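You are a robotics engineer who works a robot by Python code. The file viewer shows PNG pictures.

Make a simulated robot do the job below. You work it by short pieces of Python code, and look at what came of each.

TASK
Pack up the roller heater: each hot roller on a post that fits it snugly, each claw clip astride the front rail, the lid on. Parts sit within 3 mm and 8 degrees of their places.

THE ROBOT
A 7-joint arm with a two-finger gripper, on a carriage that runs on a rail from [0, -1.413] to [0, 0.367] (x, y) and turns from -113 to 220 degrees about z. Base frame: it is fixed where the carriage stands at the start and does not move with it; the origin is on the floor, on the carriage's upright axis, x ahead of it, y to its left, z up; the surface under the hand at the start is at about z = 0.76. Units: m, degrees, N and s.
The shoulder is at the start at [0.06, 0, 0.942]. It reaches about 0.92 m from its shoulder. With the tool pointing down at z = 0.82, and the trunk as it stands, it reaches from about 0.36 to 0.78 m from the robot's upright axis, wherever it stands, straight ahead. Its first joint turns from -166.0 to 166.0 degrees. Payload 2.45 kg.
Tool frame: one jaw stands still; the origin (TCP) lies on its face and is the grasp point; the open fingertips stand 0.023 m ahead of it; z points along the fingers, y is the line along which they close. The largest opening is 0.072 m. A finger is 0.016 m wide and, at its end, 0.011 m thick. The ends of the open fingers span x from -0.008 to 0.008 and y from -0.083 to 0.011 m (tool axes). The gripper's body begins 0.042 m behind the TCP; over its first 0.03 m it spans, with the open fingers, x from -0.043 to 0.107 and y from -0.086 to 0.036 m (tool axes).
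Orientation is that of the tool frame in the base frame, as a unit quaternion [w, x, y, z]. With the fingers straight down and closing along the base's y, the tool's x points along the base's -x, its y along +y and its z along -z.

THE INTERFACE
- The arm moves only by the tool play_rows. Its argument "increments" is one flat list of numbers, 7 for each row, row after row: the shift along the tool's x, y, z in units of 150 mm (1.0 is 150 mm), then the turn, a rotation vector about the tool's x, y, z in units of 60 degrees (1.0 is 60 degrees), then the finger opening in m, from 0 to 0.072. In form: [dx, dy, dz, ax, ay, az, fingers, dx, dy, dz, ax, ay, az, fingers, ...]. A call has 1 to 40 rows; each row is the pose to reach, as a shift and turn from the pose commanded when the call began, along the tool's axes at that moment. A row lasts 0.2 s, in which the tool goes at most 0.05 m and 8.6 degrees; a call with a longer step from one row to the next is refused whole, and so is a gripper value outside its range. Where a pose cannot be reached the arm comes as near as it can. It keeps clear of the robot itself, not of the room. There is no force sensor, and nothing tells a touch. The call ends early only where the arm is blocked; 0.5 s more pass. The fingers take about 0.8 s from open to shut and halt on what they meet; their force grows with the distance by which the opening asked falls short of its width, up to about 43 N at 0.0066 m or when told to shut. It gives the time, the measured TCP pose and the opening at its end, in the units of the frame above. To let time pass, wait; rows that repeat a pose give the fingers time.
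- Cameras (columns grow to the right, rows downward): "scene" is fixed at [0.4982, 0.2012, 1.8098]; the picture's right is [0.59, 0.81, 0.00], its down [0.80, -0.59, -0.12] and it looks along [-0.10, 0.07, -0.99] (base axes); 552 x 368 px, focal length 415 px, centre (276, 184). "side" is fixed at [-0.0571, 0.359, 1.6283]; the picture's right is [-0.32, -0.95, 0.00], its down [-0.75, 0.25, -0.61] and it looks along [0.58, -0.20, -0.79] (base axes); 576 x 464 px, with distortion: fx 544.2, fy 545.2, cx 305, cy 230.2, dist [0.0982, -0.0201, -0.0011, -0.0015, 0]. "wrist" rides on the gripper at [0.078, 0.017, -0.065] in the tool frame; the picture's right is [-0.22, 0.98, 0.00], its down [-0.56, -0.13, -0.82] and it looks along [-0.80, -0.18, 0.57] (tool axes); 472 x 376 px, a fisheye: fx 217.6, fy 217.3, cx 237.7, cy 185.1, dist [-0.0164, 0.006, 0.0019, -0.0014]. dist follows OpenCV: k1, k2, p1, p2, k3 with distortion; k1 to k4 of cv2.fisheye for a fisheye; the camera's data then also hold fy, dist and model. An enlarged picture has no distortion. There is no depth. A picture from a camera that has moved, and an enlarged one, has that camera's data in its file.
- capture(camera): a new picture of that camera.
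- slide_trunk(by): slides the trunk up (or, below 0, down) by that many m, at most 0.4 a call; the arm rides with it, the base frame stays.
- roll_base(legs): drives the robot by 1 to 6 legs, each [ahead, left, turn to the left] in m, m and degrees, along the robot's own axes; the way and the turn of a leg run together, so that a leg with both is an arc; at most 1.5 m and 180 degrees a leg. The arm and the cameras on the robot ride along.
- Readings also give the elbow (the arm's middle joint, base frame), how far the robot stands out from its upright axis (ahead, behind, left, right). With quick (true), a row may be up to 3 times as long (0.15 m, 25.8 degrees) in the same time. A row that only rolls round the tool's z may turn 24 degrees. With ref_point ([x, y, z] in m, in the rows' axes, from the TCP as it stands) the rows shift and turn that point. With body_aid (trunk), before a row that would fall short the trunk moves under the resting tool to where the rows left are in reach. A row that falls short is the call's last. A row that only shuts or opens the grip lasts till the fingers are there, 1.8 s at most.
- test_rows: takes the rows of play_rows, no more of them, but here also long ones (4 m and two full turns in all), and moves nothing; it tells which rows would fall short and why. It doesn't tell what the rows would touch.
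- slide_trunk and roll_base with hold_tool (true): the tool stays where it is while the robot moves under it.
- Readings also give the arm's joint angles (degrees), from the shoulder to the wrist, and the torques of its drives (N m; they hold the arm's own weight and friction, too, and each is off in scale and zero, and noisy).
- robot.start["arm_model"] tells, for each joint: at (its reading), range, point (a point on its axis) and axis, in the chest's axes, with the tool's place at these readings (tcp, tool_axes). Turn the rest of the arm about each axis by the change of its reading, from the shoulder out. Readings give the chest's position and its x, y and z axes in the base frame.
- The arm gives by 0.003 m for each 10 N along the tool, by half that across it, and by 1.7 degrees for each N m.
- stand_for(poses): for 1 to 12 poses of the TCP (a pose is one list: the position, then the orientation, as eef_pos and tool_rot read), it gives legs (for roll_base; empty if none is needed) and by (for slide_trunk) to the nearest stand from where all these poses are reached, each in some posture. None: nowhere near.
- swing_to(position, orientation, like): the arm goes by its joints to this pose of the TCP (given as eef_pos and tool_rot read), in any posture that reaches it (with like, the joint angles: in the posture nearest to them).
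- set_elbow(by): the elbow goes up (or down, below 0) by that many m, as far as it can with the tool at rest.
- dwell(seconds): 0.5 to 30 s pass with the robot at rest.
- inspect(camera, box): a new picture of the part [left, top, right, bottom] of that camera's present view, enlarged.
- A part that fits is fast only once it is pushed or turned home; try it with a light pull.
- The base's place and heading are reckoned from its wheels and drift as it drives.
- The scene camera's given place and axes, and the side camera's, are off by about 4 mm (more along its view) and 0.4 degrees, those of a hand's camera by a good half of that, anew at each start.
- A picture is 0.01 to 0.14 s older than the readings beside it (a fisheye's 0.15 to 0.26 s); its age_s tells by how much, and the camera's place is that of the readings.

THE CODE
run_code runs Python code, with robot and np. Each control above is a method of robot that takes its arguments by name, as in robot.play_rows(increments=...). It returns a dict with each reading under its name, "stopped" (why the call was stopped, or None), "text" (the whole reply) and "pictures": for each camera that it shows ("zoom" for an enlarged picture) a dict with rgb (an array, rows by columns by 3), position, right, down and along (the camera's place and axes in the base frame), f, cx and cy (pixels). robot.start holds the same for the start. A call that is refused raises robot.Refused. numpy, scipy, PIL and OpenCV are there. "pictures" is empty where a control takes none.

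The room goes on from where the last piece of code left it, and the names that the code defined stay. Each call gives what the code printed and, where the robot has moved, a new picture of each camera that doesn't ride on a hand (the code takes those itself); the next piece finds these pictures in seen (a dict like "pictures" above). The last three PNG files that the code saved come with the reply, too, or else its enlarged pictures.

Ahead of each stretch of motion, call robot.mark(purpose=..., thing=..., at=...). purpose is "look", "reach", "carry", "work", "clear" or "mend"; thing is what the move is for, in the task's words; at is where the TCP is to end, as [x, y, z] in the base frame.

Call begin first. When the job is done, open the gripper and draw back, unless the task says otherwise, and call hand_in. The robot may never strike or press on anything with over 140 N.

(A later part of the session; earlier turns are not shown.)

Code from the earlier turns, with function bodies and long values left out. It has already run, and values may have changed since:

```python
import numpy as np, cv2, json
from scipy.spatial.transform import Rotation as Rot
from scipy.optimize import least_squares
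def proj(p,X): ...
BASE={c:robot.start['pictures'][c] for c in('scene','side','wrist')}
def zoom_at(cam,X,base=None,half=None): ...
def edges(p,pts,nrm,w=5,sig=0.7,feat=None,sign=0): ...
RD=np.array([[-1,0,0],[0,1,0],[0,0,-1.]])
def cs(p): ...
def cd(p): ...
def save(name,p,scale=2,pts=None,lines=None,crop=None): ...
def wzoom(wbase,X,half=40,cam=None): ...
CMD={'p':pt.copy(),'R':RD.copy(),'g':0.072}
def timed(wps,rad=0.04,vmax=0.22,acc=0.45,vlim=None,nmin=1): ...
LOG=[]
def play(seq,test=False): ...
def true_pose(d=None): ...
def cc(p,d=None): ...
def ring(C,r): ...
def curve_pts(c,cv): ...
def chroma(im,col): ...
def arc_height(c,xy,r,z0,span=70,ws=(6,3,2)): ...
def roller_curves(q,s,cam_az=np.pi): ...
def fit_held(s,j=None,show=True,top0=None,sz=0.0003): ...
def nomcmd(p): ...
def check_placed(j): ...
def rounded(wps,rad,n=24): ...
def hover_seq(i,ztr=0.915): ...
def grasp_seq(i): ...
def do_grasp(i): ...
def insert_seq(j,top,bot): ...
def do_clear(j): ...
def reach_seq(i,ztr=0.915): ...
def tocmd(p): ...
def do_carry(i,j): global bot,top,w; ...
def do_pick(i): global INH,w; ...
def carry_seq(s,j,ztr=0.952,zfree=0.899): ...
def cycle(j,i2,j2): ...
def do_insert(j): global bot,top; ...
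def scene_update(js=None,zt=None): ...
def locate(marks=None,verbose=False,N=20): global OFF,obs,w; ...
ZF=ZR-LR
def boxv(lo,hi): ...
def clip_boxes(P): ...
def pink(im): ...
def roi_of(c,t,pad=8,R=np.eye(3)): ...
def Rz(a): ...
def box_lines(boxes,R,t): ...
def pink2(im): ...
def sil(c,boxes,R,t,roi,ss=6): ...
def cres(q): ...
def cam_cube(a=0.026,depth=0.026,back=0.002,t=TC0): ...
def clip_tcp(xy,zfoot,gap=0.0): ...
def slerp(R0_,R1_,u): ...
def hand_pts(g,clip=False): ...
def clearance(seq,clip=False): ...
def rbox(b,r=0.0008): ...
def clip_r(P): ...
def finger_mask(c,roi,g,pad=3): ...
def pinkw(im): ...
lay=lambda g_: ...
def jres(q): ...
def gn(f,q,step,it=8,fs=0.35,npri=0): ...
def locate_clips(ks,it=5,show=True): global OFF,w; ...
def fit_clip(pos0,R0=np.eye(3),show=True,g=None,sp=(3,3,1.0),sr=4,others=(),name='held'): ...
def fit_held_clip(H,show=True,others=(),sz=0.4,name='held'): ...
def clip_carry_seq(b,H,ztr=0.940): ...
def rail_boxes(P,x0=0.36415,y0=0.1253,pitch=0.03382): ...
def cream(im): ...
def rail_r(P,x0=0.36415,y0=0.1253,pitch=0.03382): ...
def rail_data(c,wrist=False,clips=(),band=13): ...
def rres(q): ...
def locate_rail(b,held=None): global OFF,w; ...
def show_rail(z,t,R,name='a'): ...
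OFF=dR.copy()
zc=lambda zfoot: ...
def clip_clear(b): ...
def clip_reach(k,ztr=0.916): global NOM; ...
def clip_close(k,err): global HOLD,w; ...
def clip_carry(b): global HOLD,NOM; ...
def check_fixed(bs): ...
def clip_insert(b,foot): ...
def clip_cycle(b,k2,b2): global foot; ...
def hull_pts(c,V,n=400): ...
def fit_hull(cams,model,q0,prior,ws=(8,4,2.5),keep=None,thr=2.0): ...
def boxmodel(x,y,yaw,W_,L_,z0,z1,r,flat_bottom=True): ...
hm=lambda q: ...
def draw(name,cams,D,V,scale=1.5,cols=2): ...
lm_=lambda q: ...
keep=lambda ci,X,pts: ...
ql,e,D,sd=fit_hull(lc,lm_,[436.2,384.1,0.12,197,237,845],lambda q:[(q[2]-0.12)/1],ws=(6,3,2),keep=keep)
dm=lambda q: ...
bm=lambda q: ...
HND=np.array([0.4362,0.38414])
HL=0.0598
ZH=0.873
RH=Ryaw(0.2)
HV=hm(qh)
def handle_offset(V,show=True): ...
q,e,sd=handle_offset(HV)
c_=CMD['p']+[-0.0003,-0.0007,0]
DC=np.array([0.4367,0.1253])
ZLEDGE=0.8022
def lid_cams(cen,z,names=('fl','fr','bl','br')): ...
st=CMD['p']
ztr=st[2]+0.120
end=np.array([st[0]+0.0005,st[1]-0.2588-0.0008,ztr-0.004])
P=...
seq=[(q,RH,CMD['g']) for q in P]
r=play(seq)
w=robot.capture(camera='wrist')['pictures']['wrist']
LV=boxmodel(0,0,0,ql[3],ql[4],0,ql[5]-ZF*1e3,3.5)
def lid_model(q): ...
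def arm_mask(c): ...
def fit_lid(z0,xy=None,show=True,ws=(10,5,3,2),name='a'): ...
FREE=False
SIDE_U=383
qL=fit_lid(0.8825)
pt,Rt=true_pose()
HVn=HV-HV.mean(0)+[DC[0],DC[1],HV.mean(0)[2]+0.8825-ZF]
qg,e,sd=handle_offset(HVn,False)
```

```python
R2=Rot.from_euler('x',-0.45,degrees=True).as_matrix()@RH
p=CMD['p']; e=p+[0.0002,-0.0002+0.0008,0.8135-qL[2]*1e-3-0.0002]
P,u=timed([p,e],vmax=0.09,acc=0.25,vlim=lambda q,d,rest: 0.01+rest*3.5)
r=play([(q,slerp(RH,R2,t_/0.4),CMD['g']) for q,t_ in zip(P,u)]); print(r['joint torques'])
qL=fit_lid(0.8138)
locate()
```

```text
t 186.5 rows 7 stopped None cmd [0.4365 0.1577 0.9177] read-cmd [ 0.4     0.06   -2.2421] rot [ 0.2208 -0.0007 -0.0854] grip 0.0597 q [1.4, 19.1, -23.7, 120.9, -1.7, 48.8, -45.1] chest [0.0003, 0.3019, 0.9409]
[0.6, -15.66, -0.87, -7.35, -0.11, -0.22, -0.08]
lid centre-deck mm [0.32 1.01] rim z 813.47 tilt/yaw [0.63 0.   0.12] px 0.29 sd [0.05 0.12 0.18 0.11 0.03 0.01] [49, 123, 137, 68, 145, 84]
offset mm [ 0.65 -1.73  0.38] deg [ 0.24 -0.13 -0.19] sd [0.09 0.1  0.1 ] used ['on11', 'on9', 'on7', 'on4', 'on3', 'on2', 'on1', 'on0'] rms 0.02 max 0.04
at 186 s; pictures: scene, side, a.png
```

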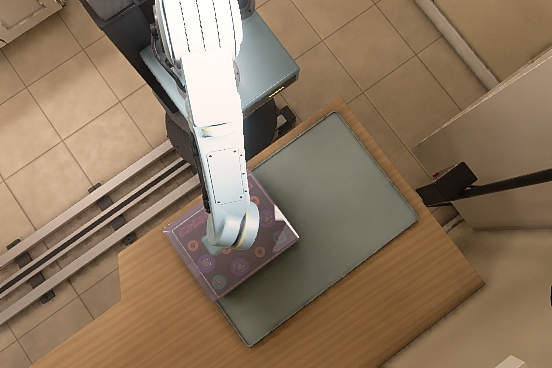

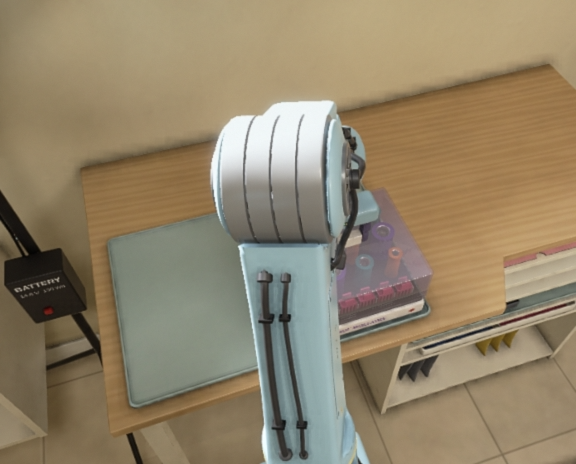

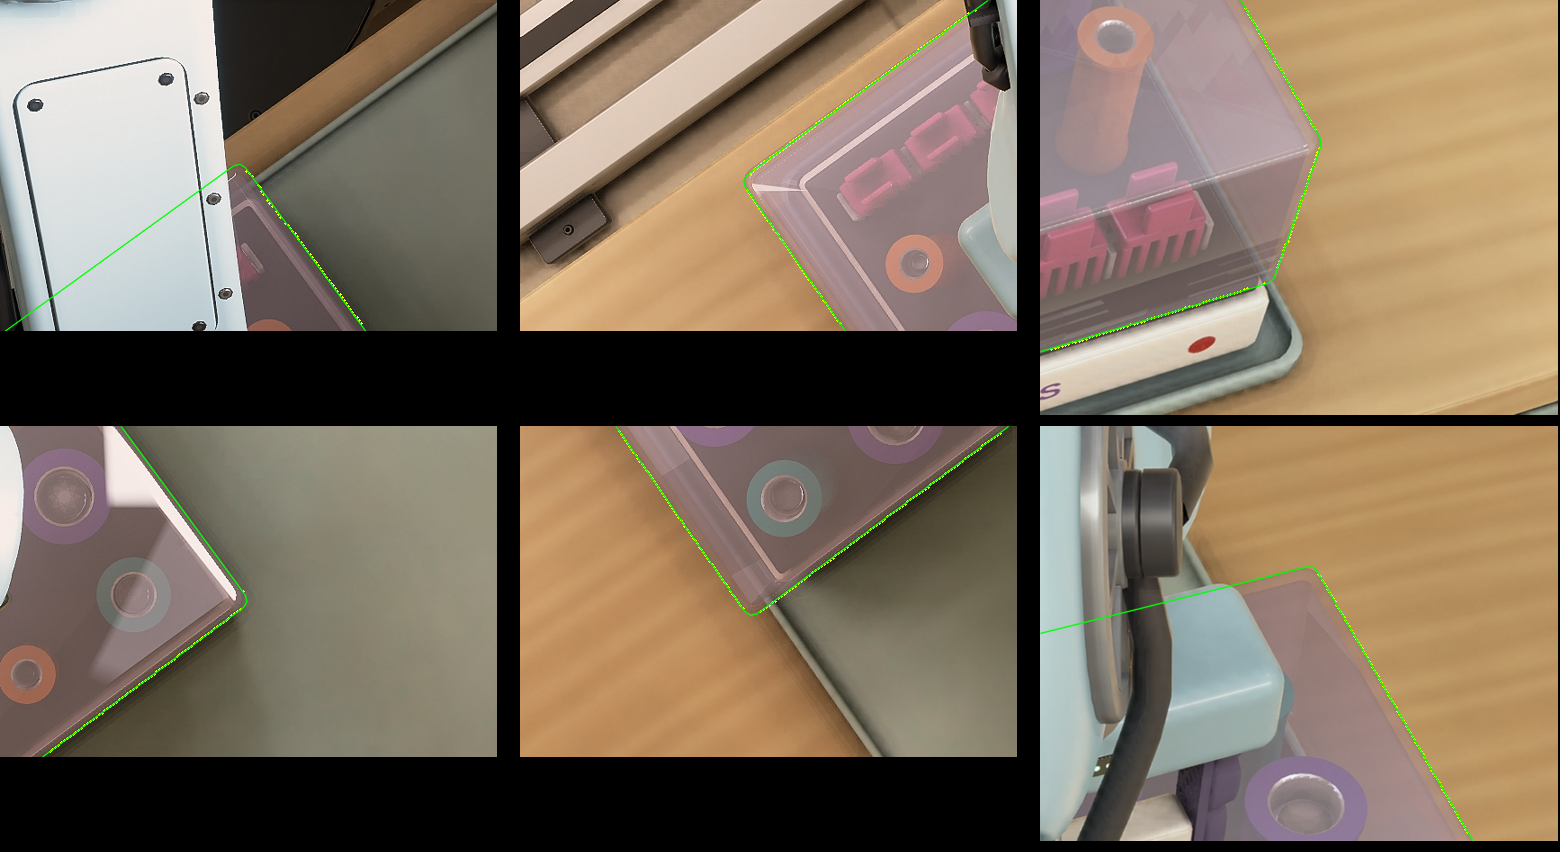

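```python
def fit_lid2(z0,q0=None,ws=(8,4,3,2),show=True):
    cams=lid_cams(DC,z0); ms=[arm_mask(c) for c in cams]
    g=LOG[-1][2]['gripper_width']
    for X in([0.535,0.225,z0+0.08],[0.535,0.06,z0+0.08],[0.47,0.244,z0+0.08],[0.49,0.006,z0+0.08]):
        c=cc(wzoom(w,np.array(X),45,cc(w))); cams.append(c); m=1-finger_mask(c,[0,0,472,472],g,8)
        pt,Rt=true_pose(); m=np.maximum(m,cv2.dilate((sil(c,[boxv([-.012,-.065,-.01],[.012,.003,.03]),boxv([-.022,-.086,-.075],[.022,.026,-.04])],Rt,pt,[0,0,472,472],1)>0).astype(np.uint8),np.ones((15,15),np.uint8)))
        ms.append(m)
    def keep(ci,X,pts):
        H,Wd=ms[ci].shape; ok=ms[ci][np.clip(pts[:,1].astype(int),0,H-1),np.clip(pts[:,0].astype(int),0,Wd-1)]==0
        if ci<8 and ci%2==1 and not FREE: ok&=proj(cd(BASE['side']),X)[:,0]>SIDE_U
        return ok
    qp=np.r_[DC*1e3,z0*1e3,0,0,0.13]; q0=qp if q0 is None else q0
    q,e,D,sd=fit_hull3(cams,lid_model,q0,lambda q:np.r_[(q[:3]-qp[:3])/3,(q[3:]-qp[3:])/0.7],ws=ws,keep=keep,thr=2.5)
    print('lid centre-deck mm',np.round(q[:2]-DC*1e3,2),'rim z',round(q[2],2),'tilt/yaw',np.round(q[3:],2),'px',round(e,2),'sd',np.round(sd,2),[len(d[1]) for d in D])
    if show: draw('a',[d[0] for d in D if len(d[1])>5][-6:],D,[],0.9,3)
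    return q,D
def fit_hull3(cams,model,q0,prior,ws,keep,thr):
    """as fit_hull, but with the outline's points sampled in space (right for close cameras)"""
    q=np.array(q0,float)
    for wd in ws:
        V=model(q); D=[]
        for ci,c in enumerate(cams):
            cp=np.array(c['position']); dn=np.array([0,0,-1.]); 
            uvd=(V-cp)[:,:2]/(cp[2]-V[:,2:3]); h=cv2.convexHull(uvd.astype(np.float32),returnPoints=False)[:,0]
            a=[];b=[];s_=[]
            for i,j in zip(h,np.roll(h,-1)):
                L=np.linalg.norm(V[j]-V[i])
                if L>0.02:
                    for t in np.arange(0.002,L-0.002,0.0012)/L: a.append(i); b.append(j); s_.append(t)
            a=np.array(a); b=np.array(b); s_=np.array(s_)[:,None]; X=V[a]*(1-s_)+V[b]*s_
            fr=(X-cp)@np.array(c['along'])>0.02; pts=proj(c,X); t=proj(c,X+(V[b]-V[a])*0.001)-pts; nn=np.stack([t[:,1],-t[:,0]],1); nn/=np.linalg.norm(nn,axis=1)[:,None]
            H,Wd=c['rgb'].shape[:2]; m=fr&(pts[:,0]>6)&(pts[:,0]<Wd-6)&(pts[:,1]>6)&(pts[:,1]<H-6); m&=keep(ci,X,pts)
            if not m.any(): continue
            e,g=edges(c,pts[m],nn[m],wd,sig=1.0); k=g>thr
            D.append((c,a[m][k],b[m][k],s_[m][k],nn[m][k],e[k]))
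        D=[d for d in D if len(d[1])]
        def f(qq):
            V=model(qq); return np.r_[np.concatenate([((proj(c,V[a]*(1-s_)+V[b]*s_)-e)*nn).sum(1)/0.5 for c,a,b,s_,nn,e in D]),prior(qq)]
        so=least_squares(f,q,loss='cauchy'); q=so.x
    k=0
    print('mean px per view',[round(float(np.median(x))*0.5,2) for x in np.split(so.fun[:-6],np.cumsum([len(d[1]) for d in D])[:-1])])
    return q,np.median(np.abs(so.fun))*0.5,D,np.sqrt(np.diag(np.linalg.inv(so.jac.T@so.jac)))
qL,D=fit_lid2(0.8135)
```

```text
mean px per view [0.31, 0.77, 0.16, 0.33, 0.45, 0.14, -0.37, 0.12, 0.18, -0.12]
lid centre-deck mm [0.33 0.15] rim z 812.29 tilt/yaw [-0.28  0.02  0.16] px 0.38 sd [0.02 0.01 0.02 0.01 0.02 0.01] [53, 148, 160, 97, 170, 97, 90, 74, 103, 64]
at 186 s; pictures: a.png
```

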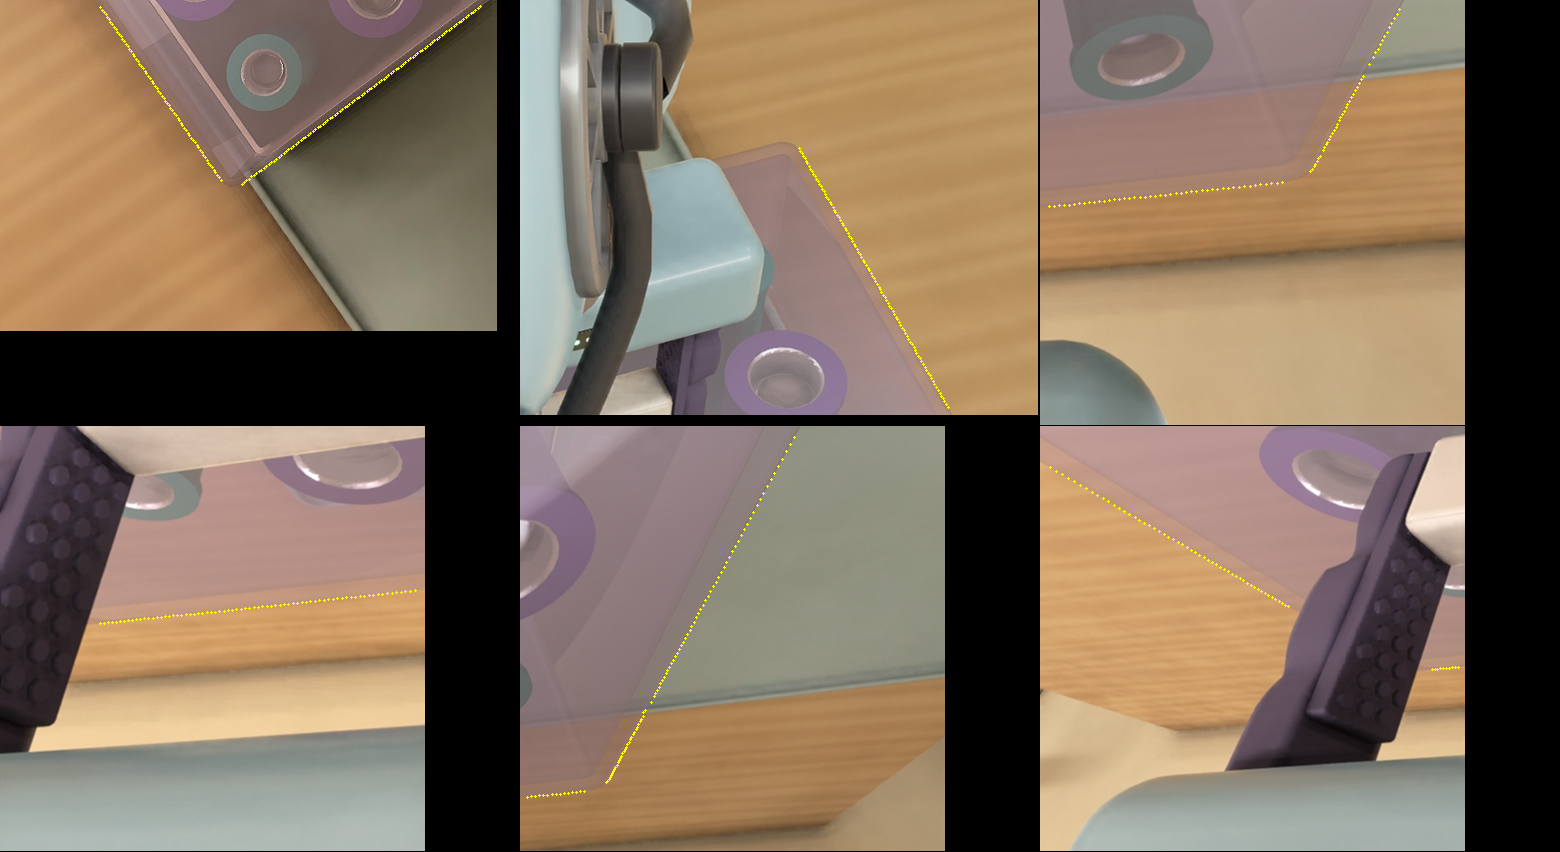

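```python
R3=Rot.from_euler('x',-0.2,degrees=True).as_matrix()@RH
p=CMD['p']; a=p+[-0.0003,-0.0006,-0.002]; e=p+[-0.0003,-0.0006,-0.0115]
P,u=timed([p,a,e],rad=0.001,vmax=0.016,acc=0.1)
r=play([(q,R3,CMD['g']) for q in P]); print(r['joint torques'])
locate(); qL,D=fit_lid2(0.8025,show=False)
c=cd(zoom_at('side',[0.338,0.04,0.81])); save('a',c);
```

```text
t 187.5 rows 4 stopped None cmd [0.4362 0.1571 0.9062] read-cmd [-0.5    -0.24   -1.2421] rot [ 0.0852  0.1142 -0.0856] grip 0.0597 q [2.1, 20.3, -23.1, 121.7, -0.3, 46.8, -45.5] chest [0.0004, 0.3019, 0.9409]
[0.53, -16.31, -1.25, -7.43, -0.24, -0.29, 0.06]
offset mm [ 0.26 -2.16  1.72] deg [-0.01 -0.09 -0.22] sd [0.08 0.09 0.09] used ['on11', 'on9', 'on7', 'on4', 'on3', 'on2', 'on1', 'on0'] rms 0.02 max 0.04
mean px per view [0.69, -0.16, -0.2, -0.17, -0.64, -0.15, 0.04, 0.08, -0.24]
lid centre-deck mm [-1.22 -1.05] rim z 801.92 tilt/yaw [-0.31 -0.44  0.24] px 0.3 sd [0.02 0.01 0.03 0.01 0.02 0.01] [62, 151, 63, 102, 166, 87, 75, 89, 65]
at 188 s; pictures: scene, side, a.png
```

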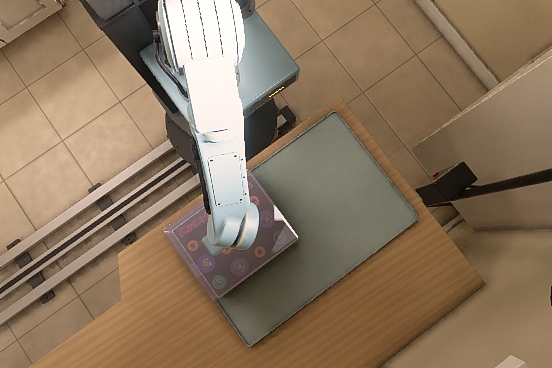

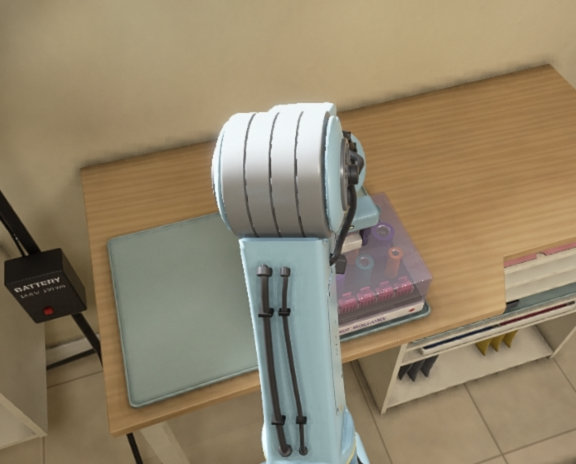

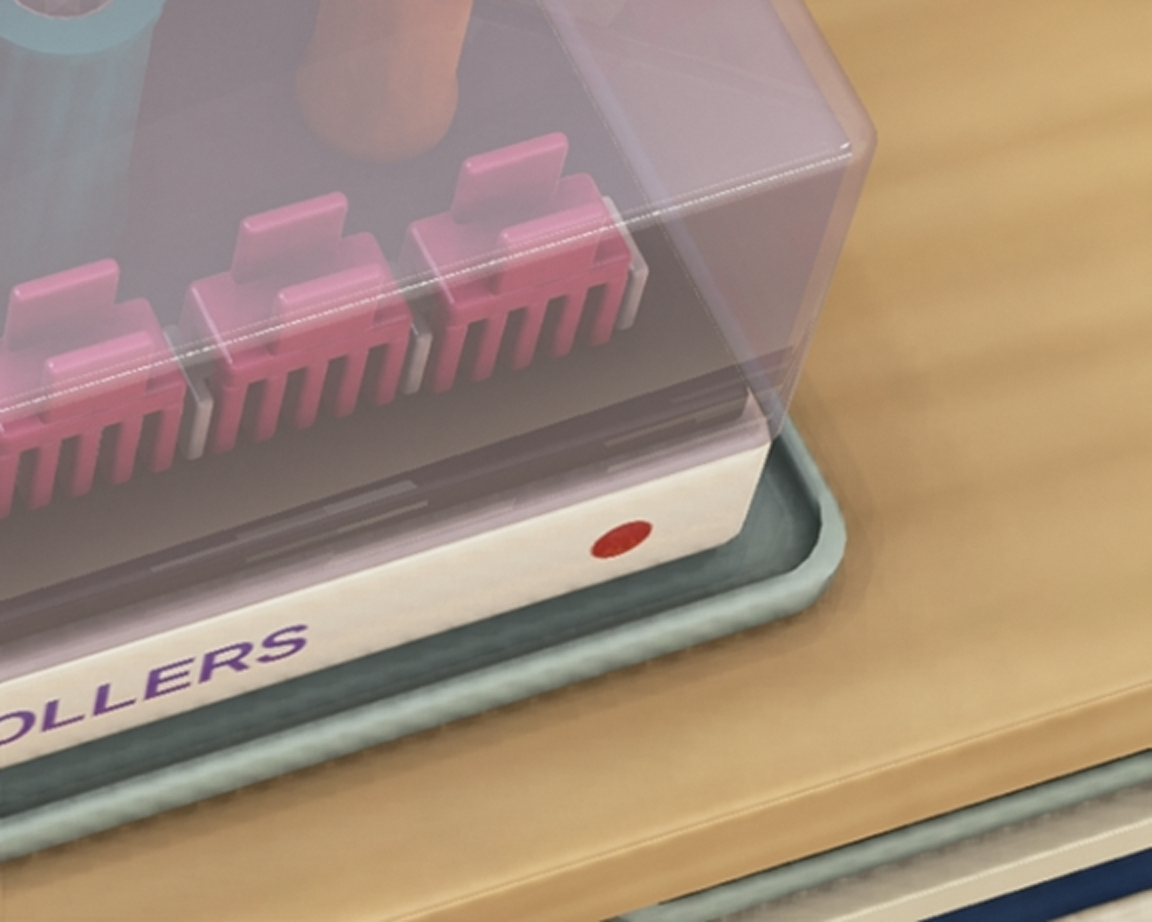

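```python
def fit_lid_fixed(z0,st=0.05):
    cams=lid_cams(DC,z0); ms=[arm_mask(c) for c in cams]
    def keep(ci,X,pts):
        H,Wd=ms[ci].shape; ok=ms[ci][np.clip(pts[:,1].astype(int),0,H-1),np.clip(pts[:,0].astype(int),0,Wd-1)]==0
        if ci%2==1 and not FREE: ok&=proj(cd(BASE['side']),X)[:,0]>SIDE_U
        return ok
    qp=np.r_[DC*1e3,z0*1e3,0,0,0.13]
    q,e,D,sd=fit_hull3(cams,lid_model,qp,lambda q:np.r_[(q[:3]-qp[:3])/3,(q[3:5])/st,(q[5]-0.13)/0.7],ws=(7,4,3,2),keep=keep,thr=2.5)
    print('lid centre-deck mm',np.round(q[:2]-DC*1e3,2),'rim z',round(q[2],2),'tilt/yaw',np.round(q[3:],2),'px',round(e,2),[len(d[1]) for d in D]); return q,D
fit_lid_fixed(0.801,0.01)
robot.mark(purpose='work',thing='lid',at=[float(DC[0]),float(DC[1]+HL/2),0.904])
p=CMD['p']
r=play([(p+[0,0.0003,-0.002],R3,CMD['g']),(p+[0,0.0004,-0.004],R3,CMD['g']),(p+[0,0.0004,-0.004],R3,CMD['g'])]); print(r['joint torques'])
locate(); fit_lid_fixed(0.800,0.01); qL,D=fit_lid2(0.800,show=False)
c=cd(zoom_at('side',[0.338,0.04,0.81])); save('a',c);
```

```text
mean px per view [0.44, 0.07, -0.02, -0.21, 1.12, -0.13]
lid centre-deck mm [-0.42 -0.49] rim z 800.74 tilt/yaw [ 0.26 -0.73  0.54] px 0.25 [18, 152, 135, 99, 32, 96]
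t 188.3 rows 3 stopped None cmd [0.4362 0.1575 0.9022] read-cmd [0.4    0.76   3.0579] rot [ 0.2    -0.0003 -0.2   ] grip 0.0597 q [0.5, 20.7, -25.0, 121.7, 1.2, 46.7, -46.5] chest [-0.0, 0.302, 0.9413]
[1.46, -13.81, -0.48, -5.61, 0.01, -0.15, -0.39]
offset mm [ 0.66 -1.43  3.26] deg [ 0.26 -0.08 -0.21] sd [0.08 0.08 0.09] used ['on11', 'on9', 'on7', 'on4', 'on3', 'on2', 'on1', 'on0'] rms 0.02 max 0.04
mean px per view [1.17, 0.38, -0.03, -0.09, 0.43, -0.06]
lid centre-deck mm [-0.04  1.46] rim z 800.53 tilt/yaw [0.88 0.14 0.12] px 0.33 [55, 146, 153, 83, 171, 97]
mean px per view [0.38, 0.77, 0.12, 0.24, 0.54, 0.5, -0.14, -0.04, 0.16, -0.05]
lid centre-deck mm [-0.12  0.81] rim z 799.59 tilt/yaw [0.03 0.24 0.17] px 0.44 sd [0.02 0.01 0.02 0.01 0.02 0.01] [53, 148, 160, 105, 157, 98, 92, 73, 104, 64]
at 188 s; pictures: scene, side, a.png
```

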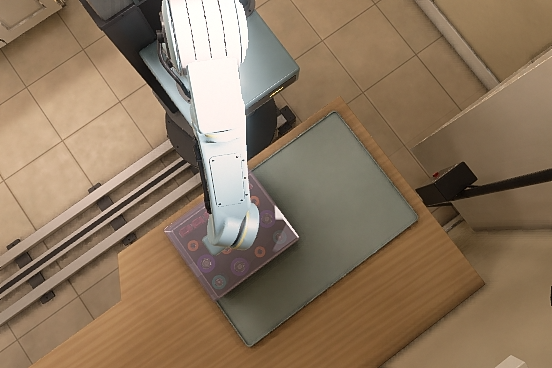

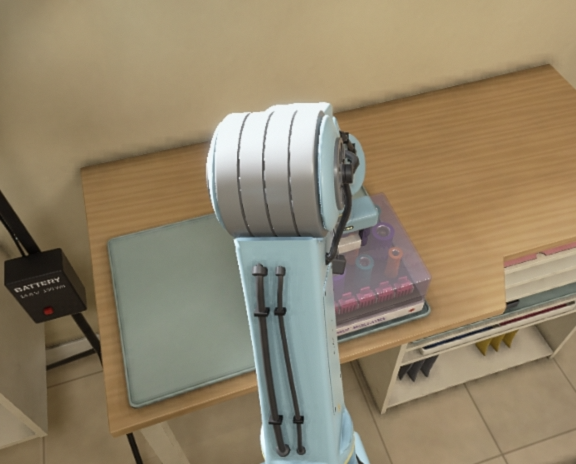

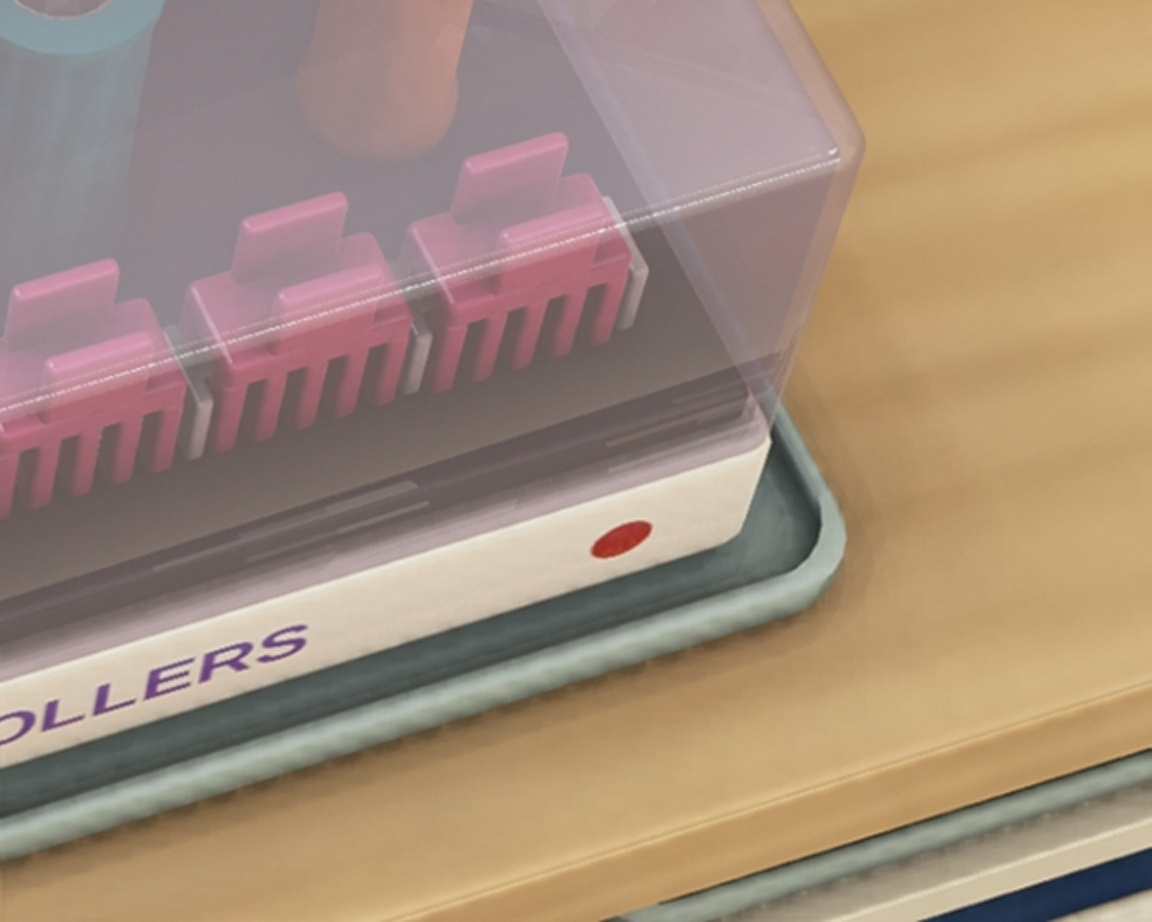

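```python
p=CMD['p']
r=play([(p+[0,-0.0003,-0.0025],R3,CMD['g']),(p+[0,-0.0004,-0.005],R3,CMD['g'])]); print(r['joint torques'],r['eef_pos'])
OFF[2]=0.0075; locate(); qL,D=fit_lid2(0.800,show=False)
c=cd(zoom_at('side',[0.338,0.04,0.81])); save('a',c);
```

```text
t 188.9 rows 2 stopped None cmd [0.4362 0.1571 0.8972] read-cmd [0.3    1.26   7.9579] rot [ 0.2    -0.0003 -0.2   ] grip 0.0592 q [0.7, 20.7, -24.9, 121.7, 1.3, 46.7, -46.7] chest [-0.0016, 0.3038, 0.9433]
[1.07, -7.3, -1.64, -2.28, -0.58, -0.54, 0.04] [0.4365, 0.1584, 0.9052]
offset mm [ 0.57 -0.75  8.15] deg [ 0.22 -0.13 -0.21] sd [0.08 0.08 0.09] used ['on11', 'on9', 'on7', 'on4', 'on3', 'on2', 'on1', 'on0'] rms 0.02 max 0.06
mean px per view [0.55, 0.66, 0.17, 0.32, 0.39, 0.49, -0.24, 0.1, 0.2, -0.41]
lid centre-deck mm [-0.38  1.04] rim z 799.64 tilt/yaw [0.06 0.26 0.14] px 0.43 sd [0.02 0.01 0.02 0.01 0.02 0.01] [53, 149, 159, 104, 162, 97, 88, 72, 102, 63]
at 189 s; pictures: scene, side, a.png
```

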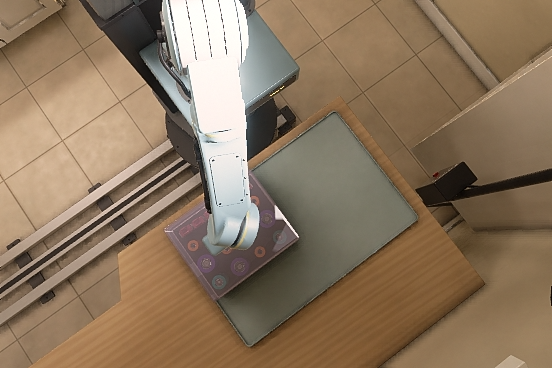

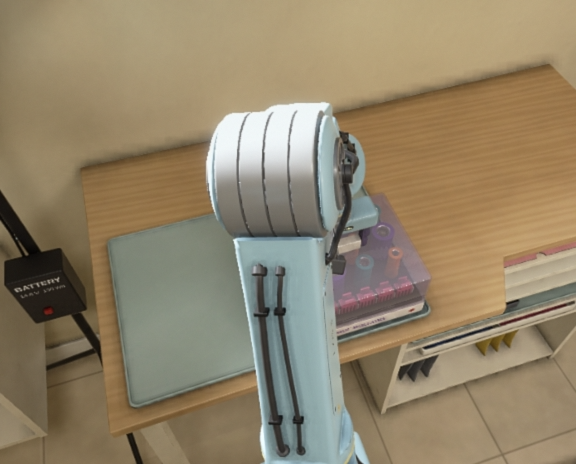

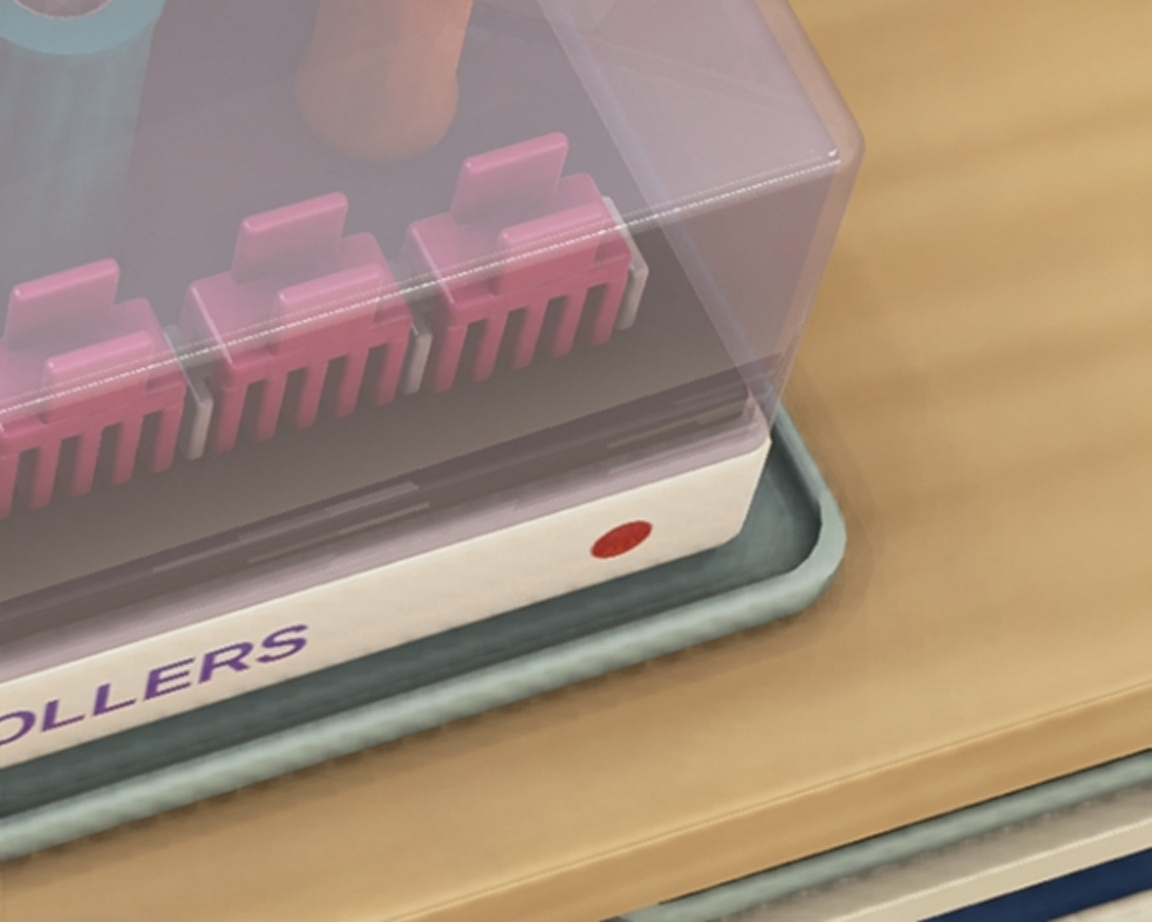

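```python
import inspect as _i
print(CMD)
print(R3)
print(RD)
p=robot.capture(camera='side'); 
print({k:v for k,v in p.items() if k not in ('pictures','text')})
from PIL import Image
Image.fromarray(p['pictures']['side']['rgb']).save('side_now.png')
q=robot.capture(camera='scene'); Image.fromarray(q['pictures']['scene']['rgb']).save('scene_now.png')
```

```text
{'p': array([0.4362, 0.1571, 0.8972]), 'R': array([[-1.    , -0.0035,  0.    ],
       [-0.0035,  1.    , -0.0035],
       [ 0.    , -0.0035, -1.    ]]), 'g': 0.0528}
[[-1.     -0.0035  0.    ]
 [-0.0035  1.     -0.0035]
 [ 0.     -0.0035 -1.    ]]
[[-1.  0.  0.]
 [ 0.  1.  0.]
 [ 0.  0. -1.]]
{'stopped': None, 'taken': ''}
at 189 s; pictures: side_now.png, scene_now.png
```

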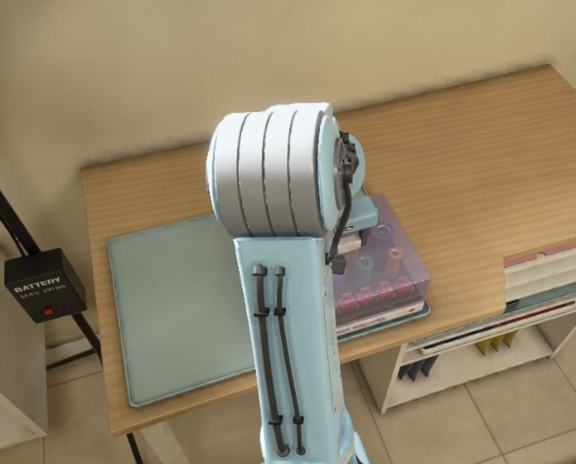

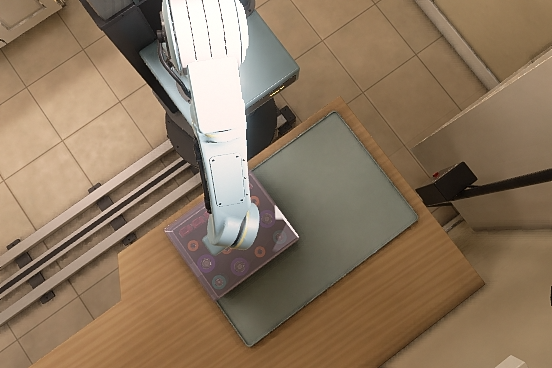

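```python
p0=CMD['p'].copy()
a=np.array([p0[0],p0[1],0.9045]); b=a+[0,0.004,0.001]
end=np.array([0.42,0.33,1.03])
seq=[((p0+a)/2,R3,0.0528),(a,R3,0.0528),(a+[0,0.001,0],R3,0.072),(a+[0,0.003,0.0005],R3,0.072),(b,R3,0.072)]
P,u=timed([b,b+[0,0,0.085],end],rad=0.04,vmax=0.2,acc=0.35)
seq+=[(p,slerp(R3,RD,uu),0.072) for p,uu in zip(P,u)]
for s in seq: print(np.round(s[0],4),s[2])
t=play(seq,test=True); print(t['text'])
```

```text
[0.4362 0.1571 0.9009] 0.0528
[0.4362 0.1571 0.9045] 0.0528
[0.4362 0.1581 0.9045] 0.072
[0.4362 0.1601 0.905 ] 0.072
[0.4362 0.1611 0.9055] 0.072
[0.4362 0.1611 0.9138] 0.072
[0.4362 0.1611 0.9356] 0.072
[0.4359 0.1641 0.9703] 0.072
[0.4333 0.191  0.9969] 0.072
[0.4297 0.2289 1.0063] 0.072
[0.4261 0.2669 1.0152] 0.072
[0.4228 0.3008 1.0232] 0.072
[0.4208 0.3219 1.0281] 0.072
[0.42 0.33 1.03] 0.072
every row is in reach
at 189 s; pictures: scene, side
```

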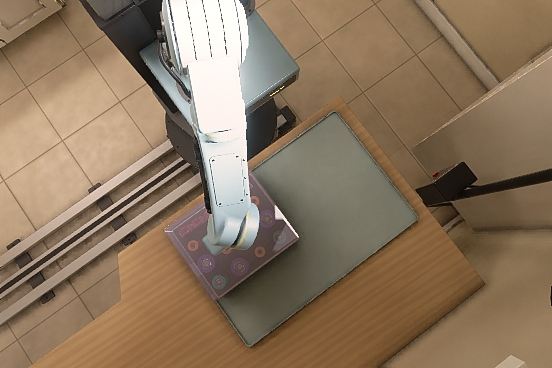

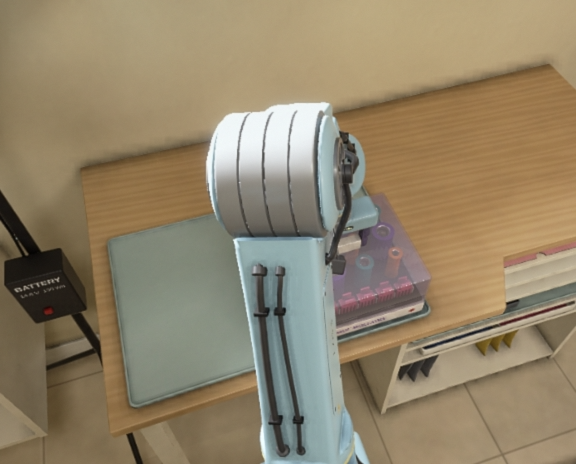

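```python
seq[2]=(a,R3,0.072); seq[3]=(a+[0,0.002,0.0003],R3,0.072)
robot.mark(purpose='clear',thing='lid',at=[float(x) for x in end])
r=play(seq)
```

```text
t 192.3 rows 14 stopped None cmd [0.42 0.33 1.03] read-cmd [-0.9 -1.4 -2.2] rot [ 0.     -0.      0.1146] grip 0.0721 q [-20.3, 3.8, -16.9, 117.6, -17.8, 69.1, -16.3] chest [-0.0006, 0.3031, 0.9414]
at 192 s; pictures: scene, side
```

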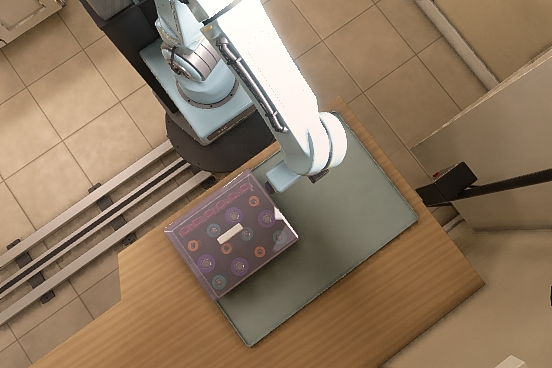

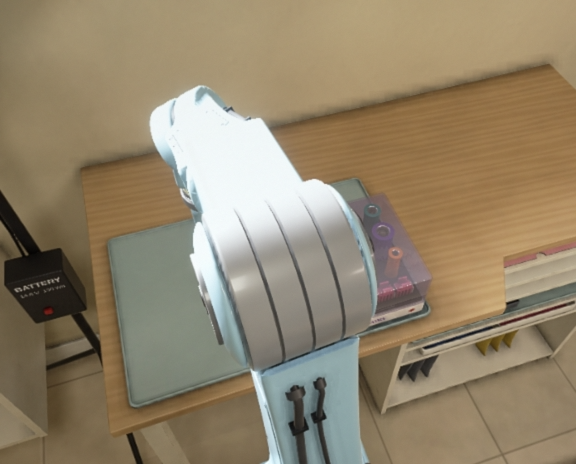

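```python
z1=robot.inspect(camera='scene',box=[155,160,310,310]); Image.fromarray(z1['pictures']['zoom']['rgb']).save('fin_scene.png')
z2=robot.inspect(camera='side',box=[325,175,450,340]); Image.fromarray(z2['pictures']['zoom']['rgb']).save('fin_side.png')
w=robot.capture(camera='wrist'); Image.fromarray(w['pictures']['wrist']['rgb']).resize((944,752),Image.LANCZOS).save('fin_wrist.png')
```

```text
at 192 s; pictures: fin_scene.png, fin_side.png, fin_wrist.png
```

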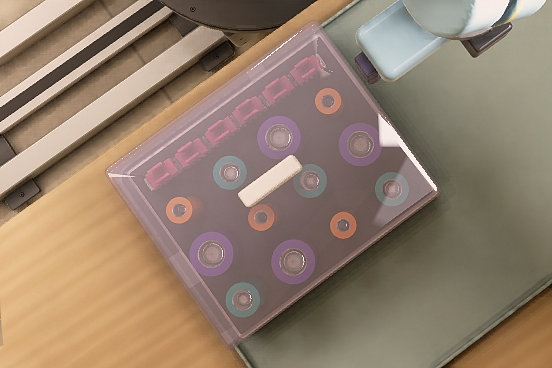

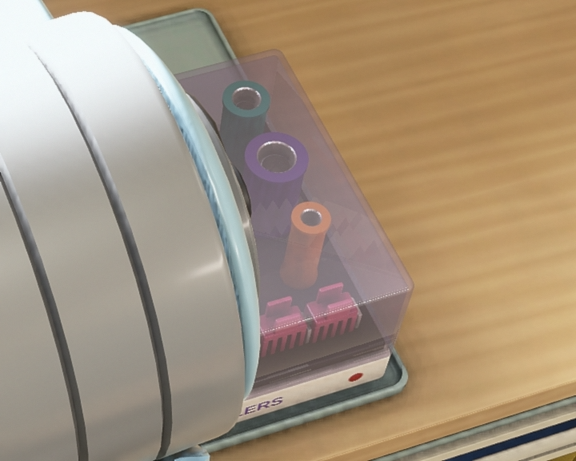

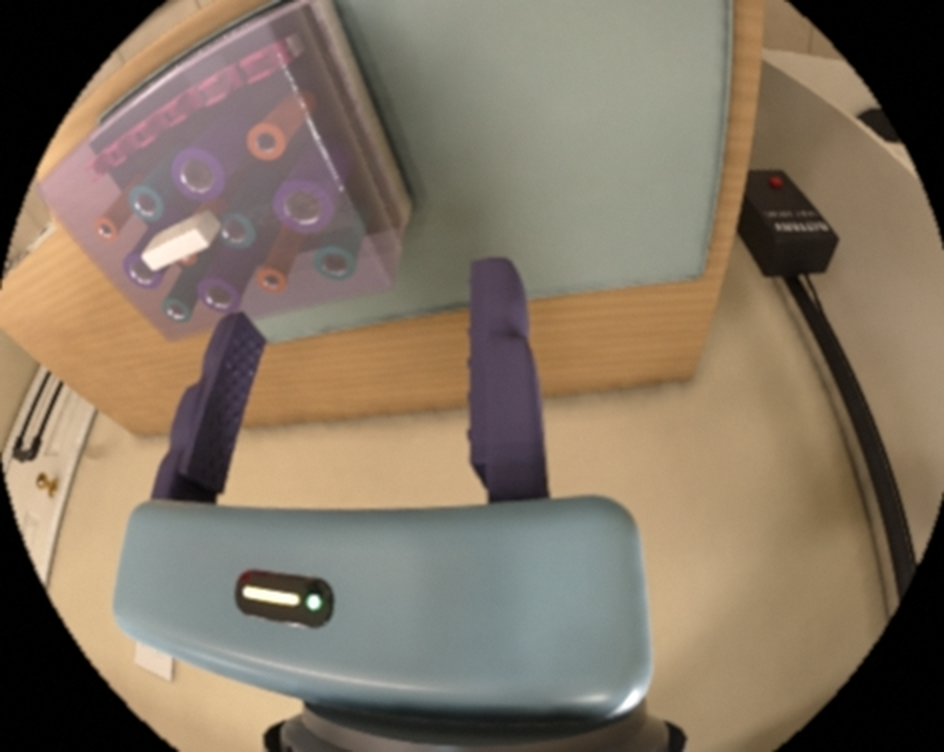

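```python
FREE=False; SIDE_U=382
try:
    q,D=fit_lid_fixed(0.800)
except Exception as e:
    print('fit failed',repr(e))
za=zoom_at('side',np.array([0.345,0.03,0.80])); Image.fromarray(za['rgb']).save('fin_corner.png')
zb=zoom_at('scene',np.array([0.365,0.075,0.82])); Image.fromarray(zb['rgb']).save('fin_clipsA.png')
zc=zoom_at('scene',np.array([0.365,0.18,0.82])); Image.fromarray(zc['rgb']).save('fin_clipsB.png')
```

```text
mean px per view [-0.04, 0.09, 0.01, -0.08, 0.85, -0.12]
lid centre-deck mm [-0.5  -1.67] rim z 797.57 tilt/yaw [-1.17 -0.68  0.42] px 0.22 [111, 153, 89, 107, 56, 97]
at 192 s; pictures: fin_corner.png, fin_clipsA.png, fin_clipsB.png
```

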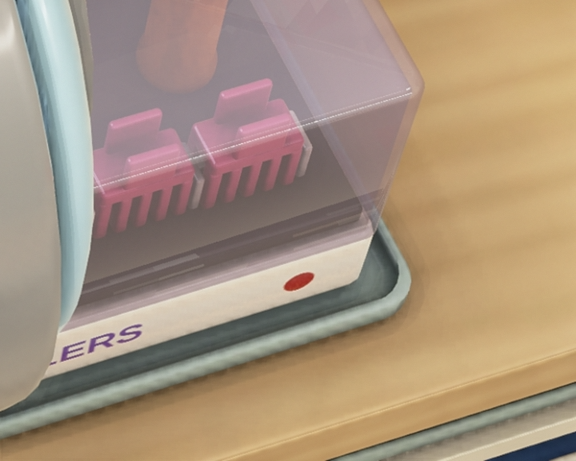

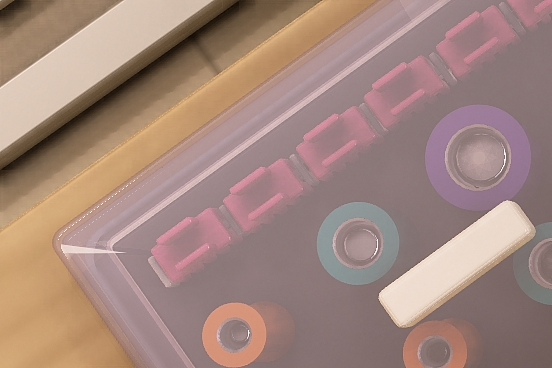

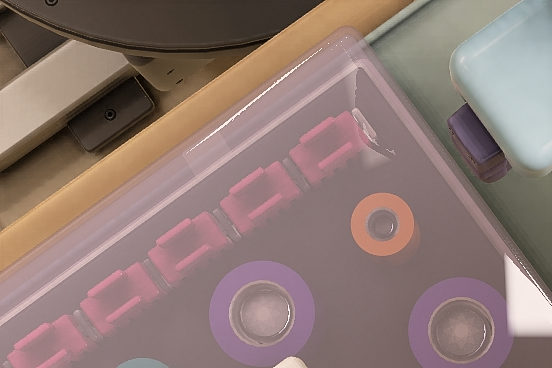

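```python
draw('a',[d[0] for d in D if len(d[1])>5][-6:],D,[],0.9,3)
# nominal seated outline over all corner views
cams=lid_cams(DC,0.800)
qn=np.r_[DC*1e3,800,0,0,0.13]; V=lid_model(qn)
tiles=[]
for ci,c in enumerate(cams):
    im=c['rgb'].copy()
    pts=proj(c,V); h=cv2.convexHull(pts.astype(np.float32))[:,0]
    for i in range(len(h)):
        a_,b_=h[i],h[(i+1)%len(h)]; L=np.linalg.norm(b_-a_)
        for t in np.arange(0,L,9):
            x=a_+(b_-a_)*t/max(L,1e-6)
            if 0<=x[0]<im.shape[1] and 0<=x[1]<im.shape[0]: cv2.circle(im,(int(round(x[0])),int(round(x[1]))),1,(0,255,0),-1)
    tiles.append(im)
sc=[tiles[i] for i in (0,2,4,6)]
Image.fromarray(np.vstack([np.hstack(sc[:2]),np.hstack(sc[2:])])).save('b.png')
Image.fromarray(np.hstack([tiles[3],tiles[7]])).save('c.png')
```

```text
at 192 s; pictures: a.png, b.png, c.png
```

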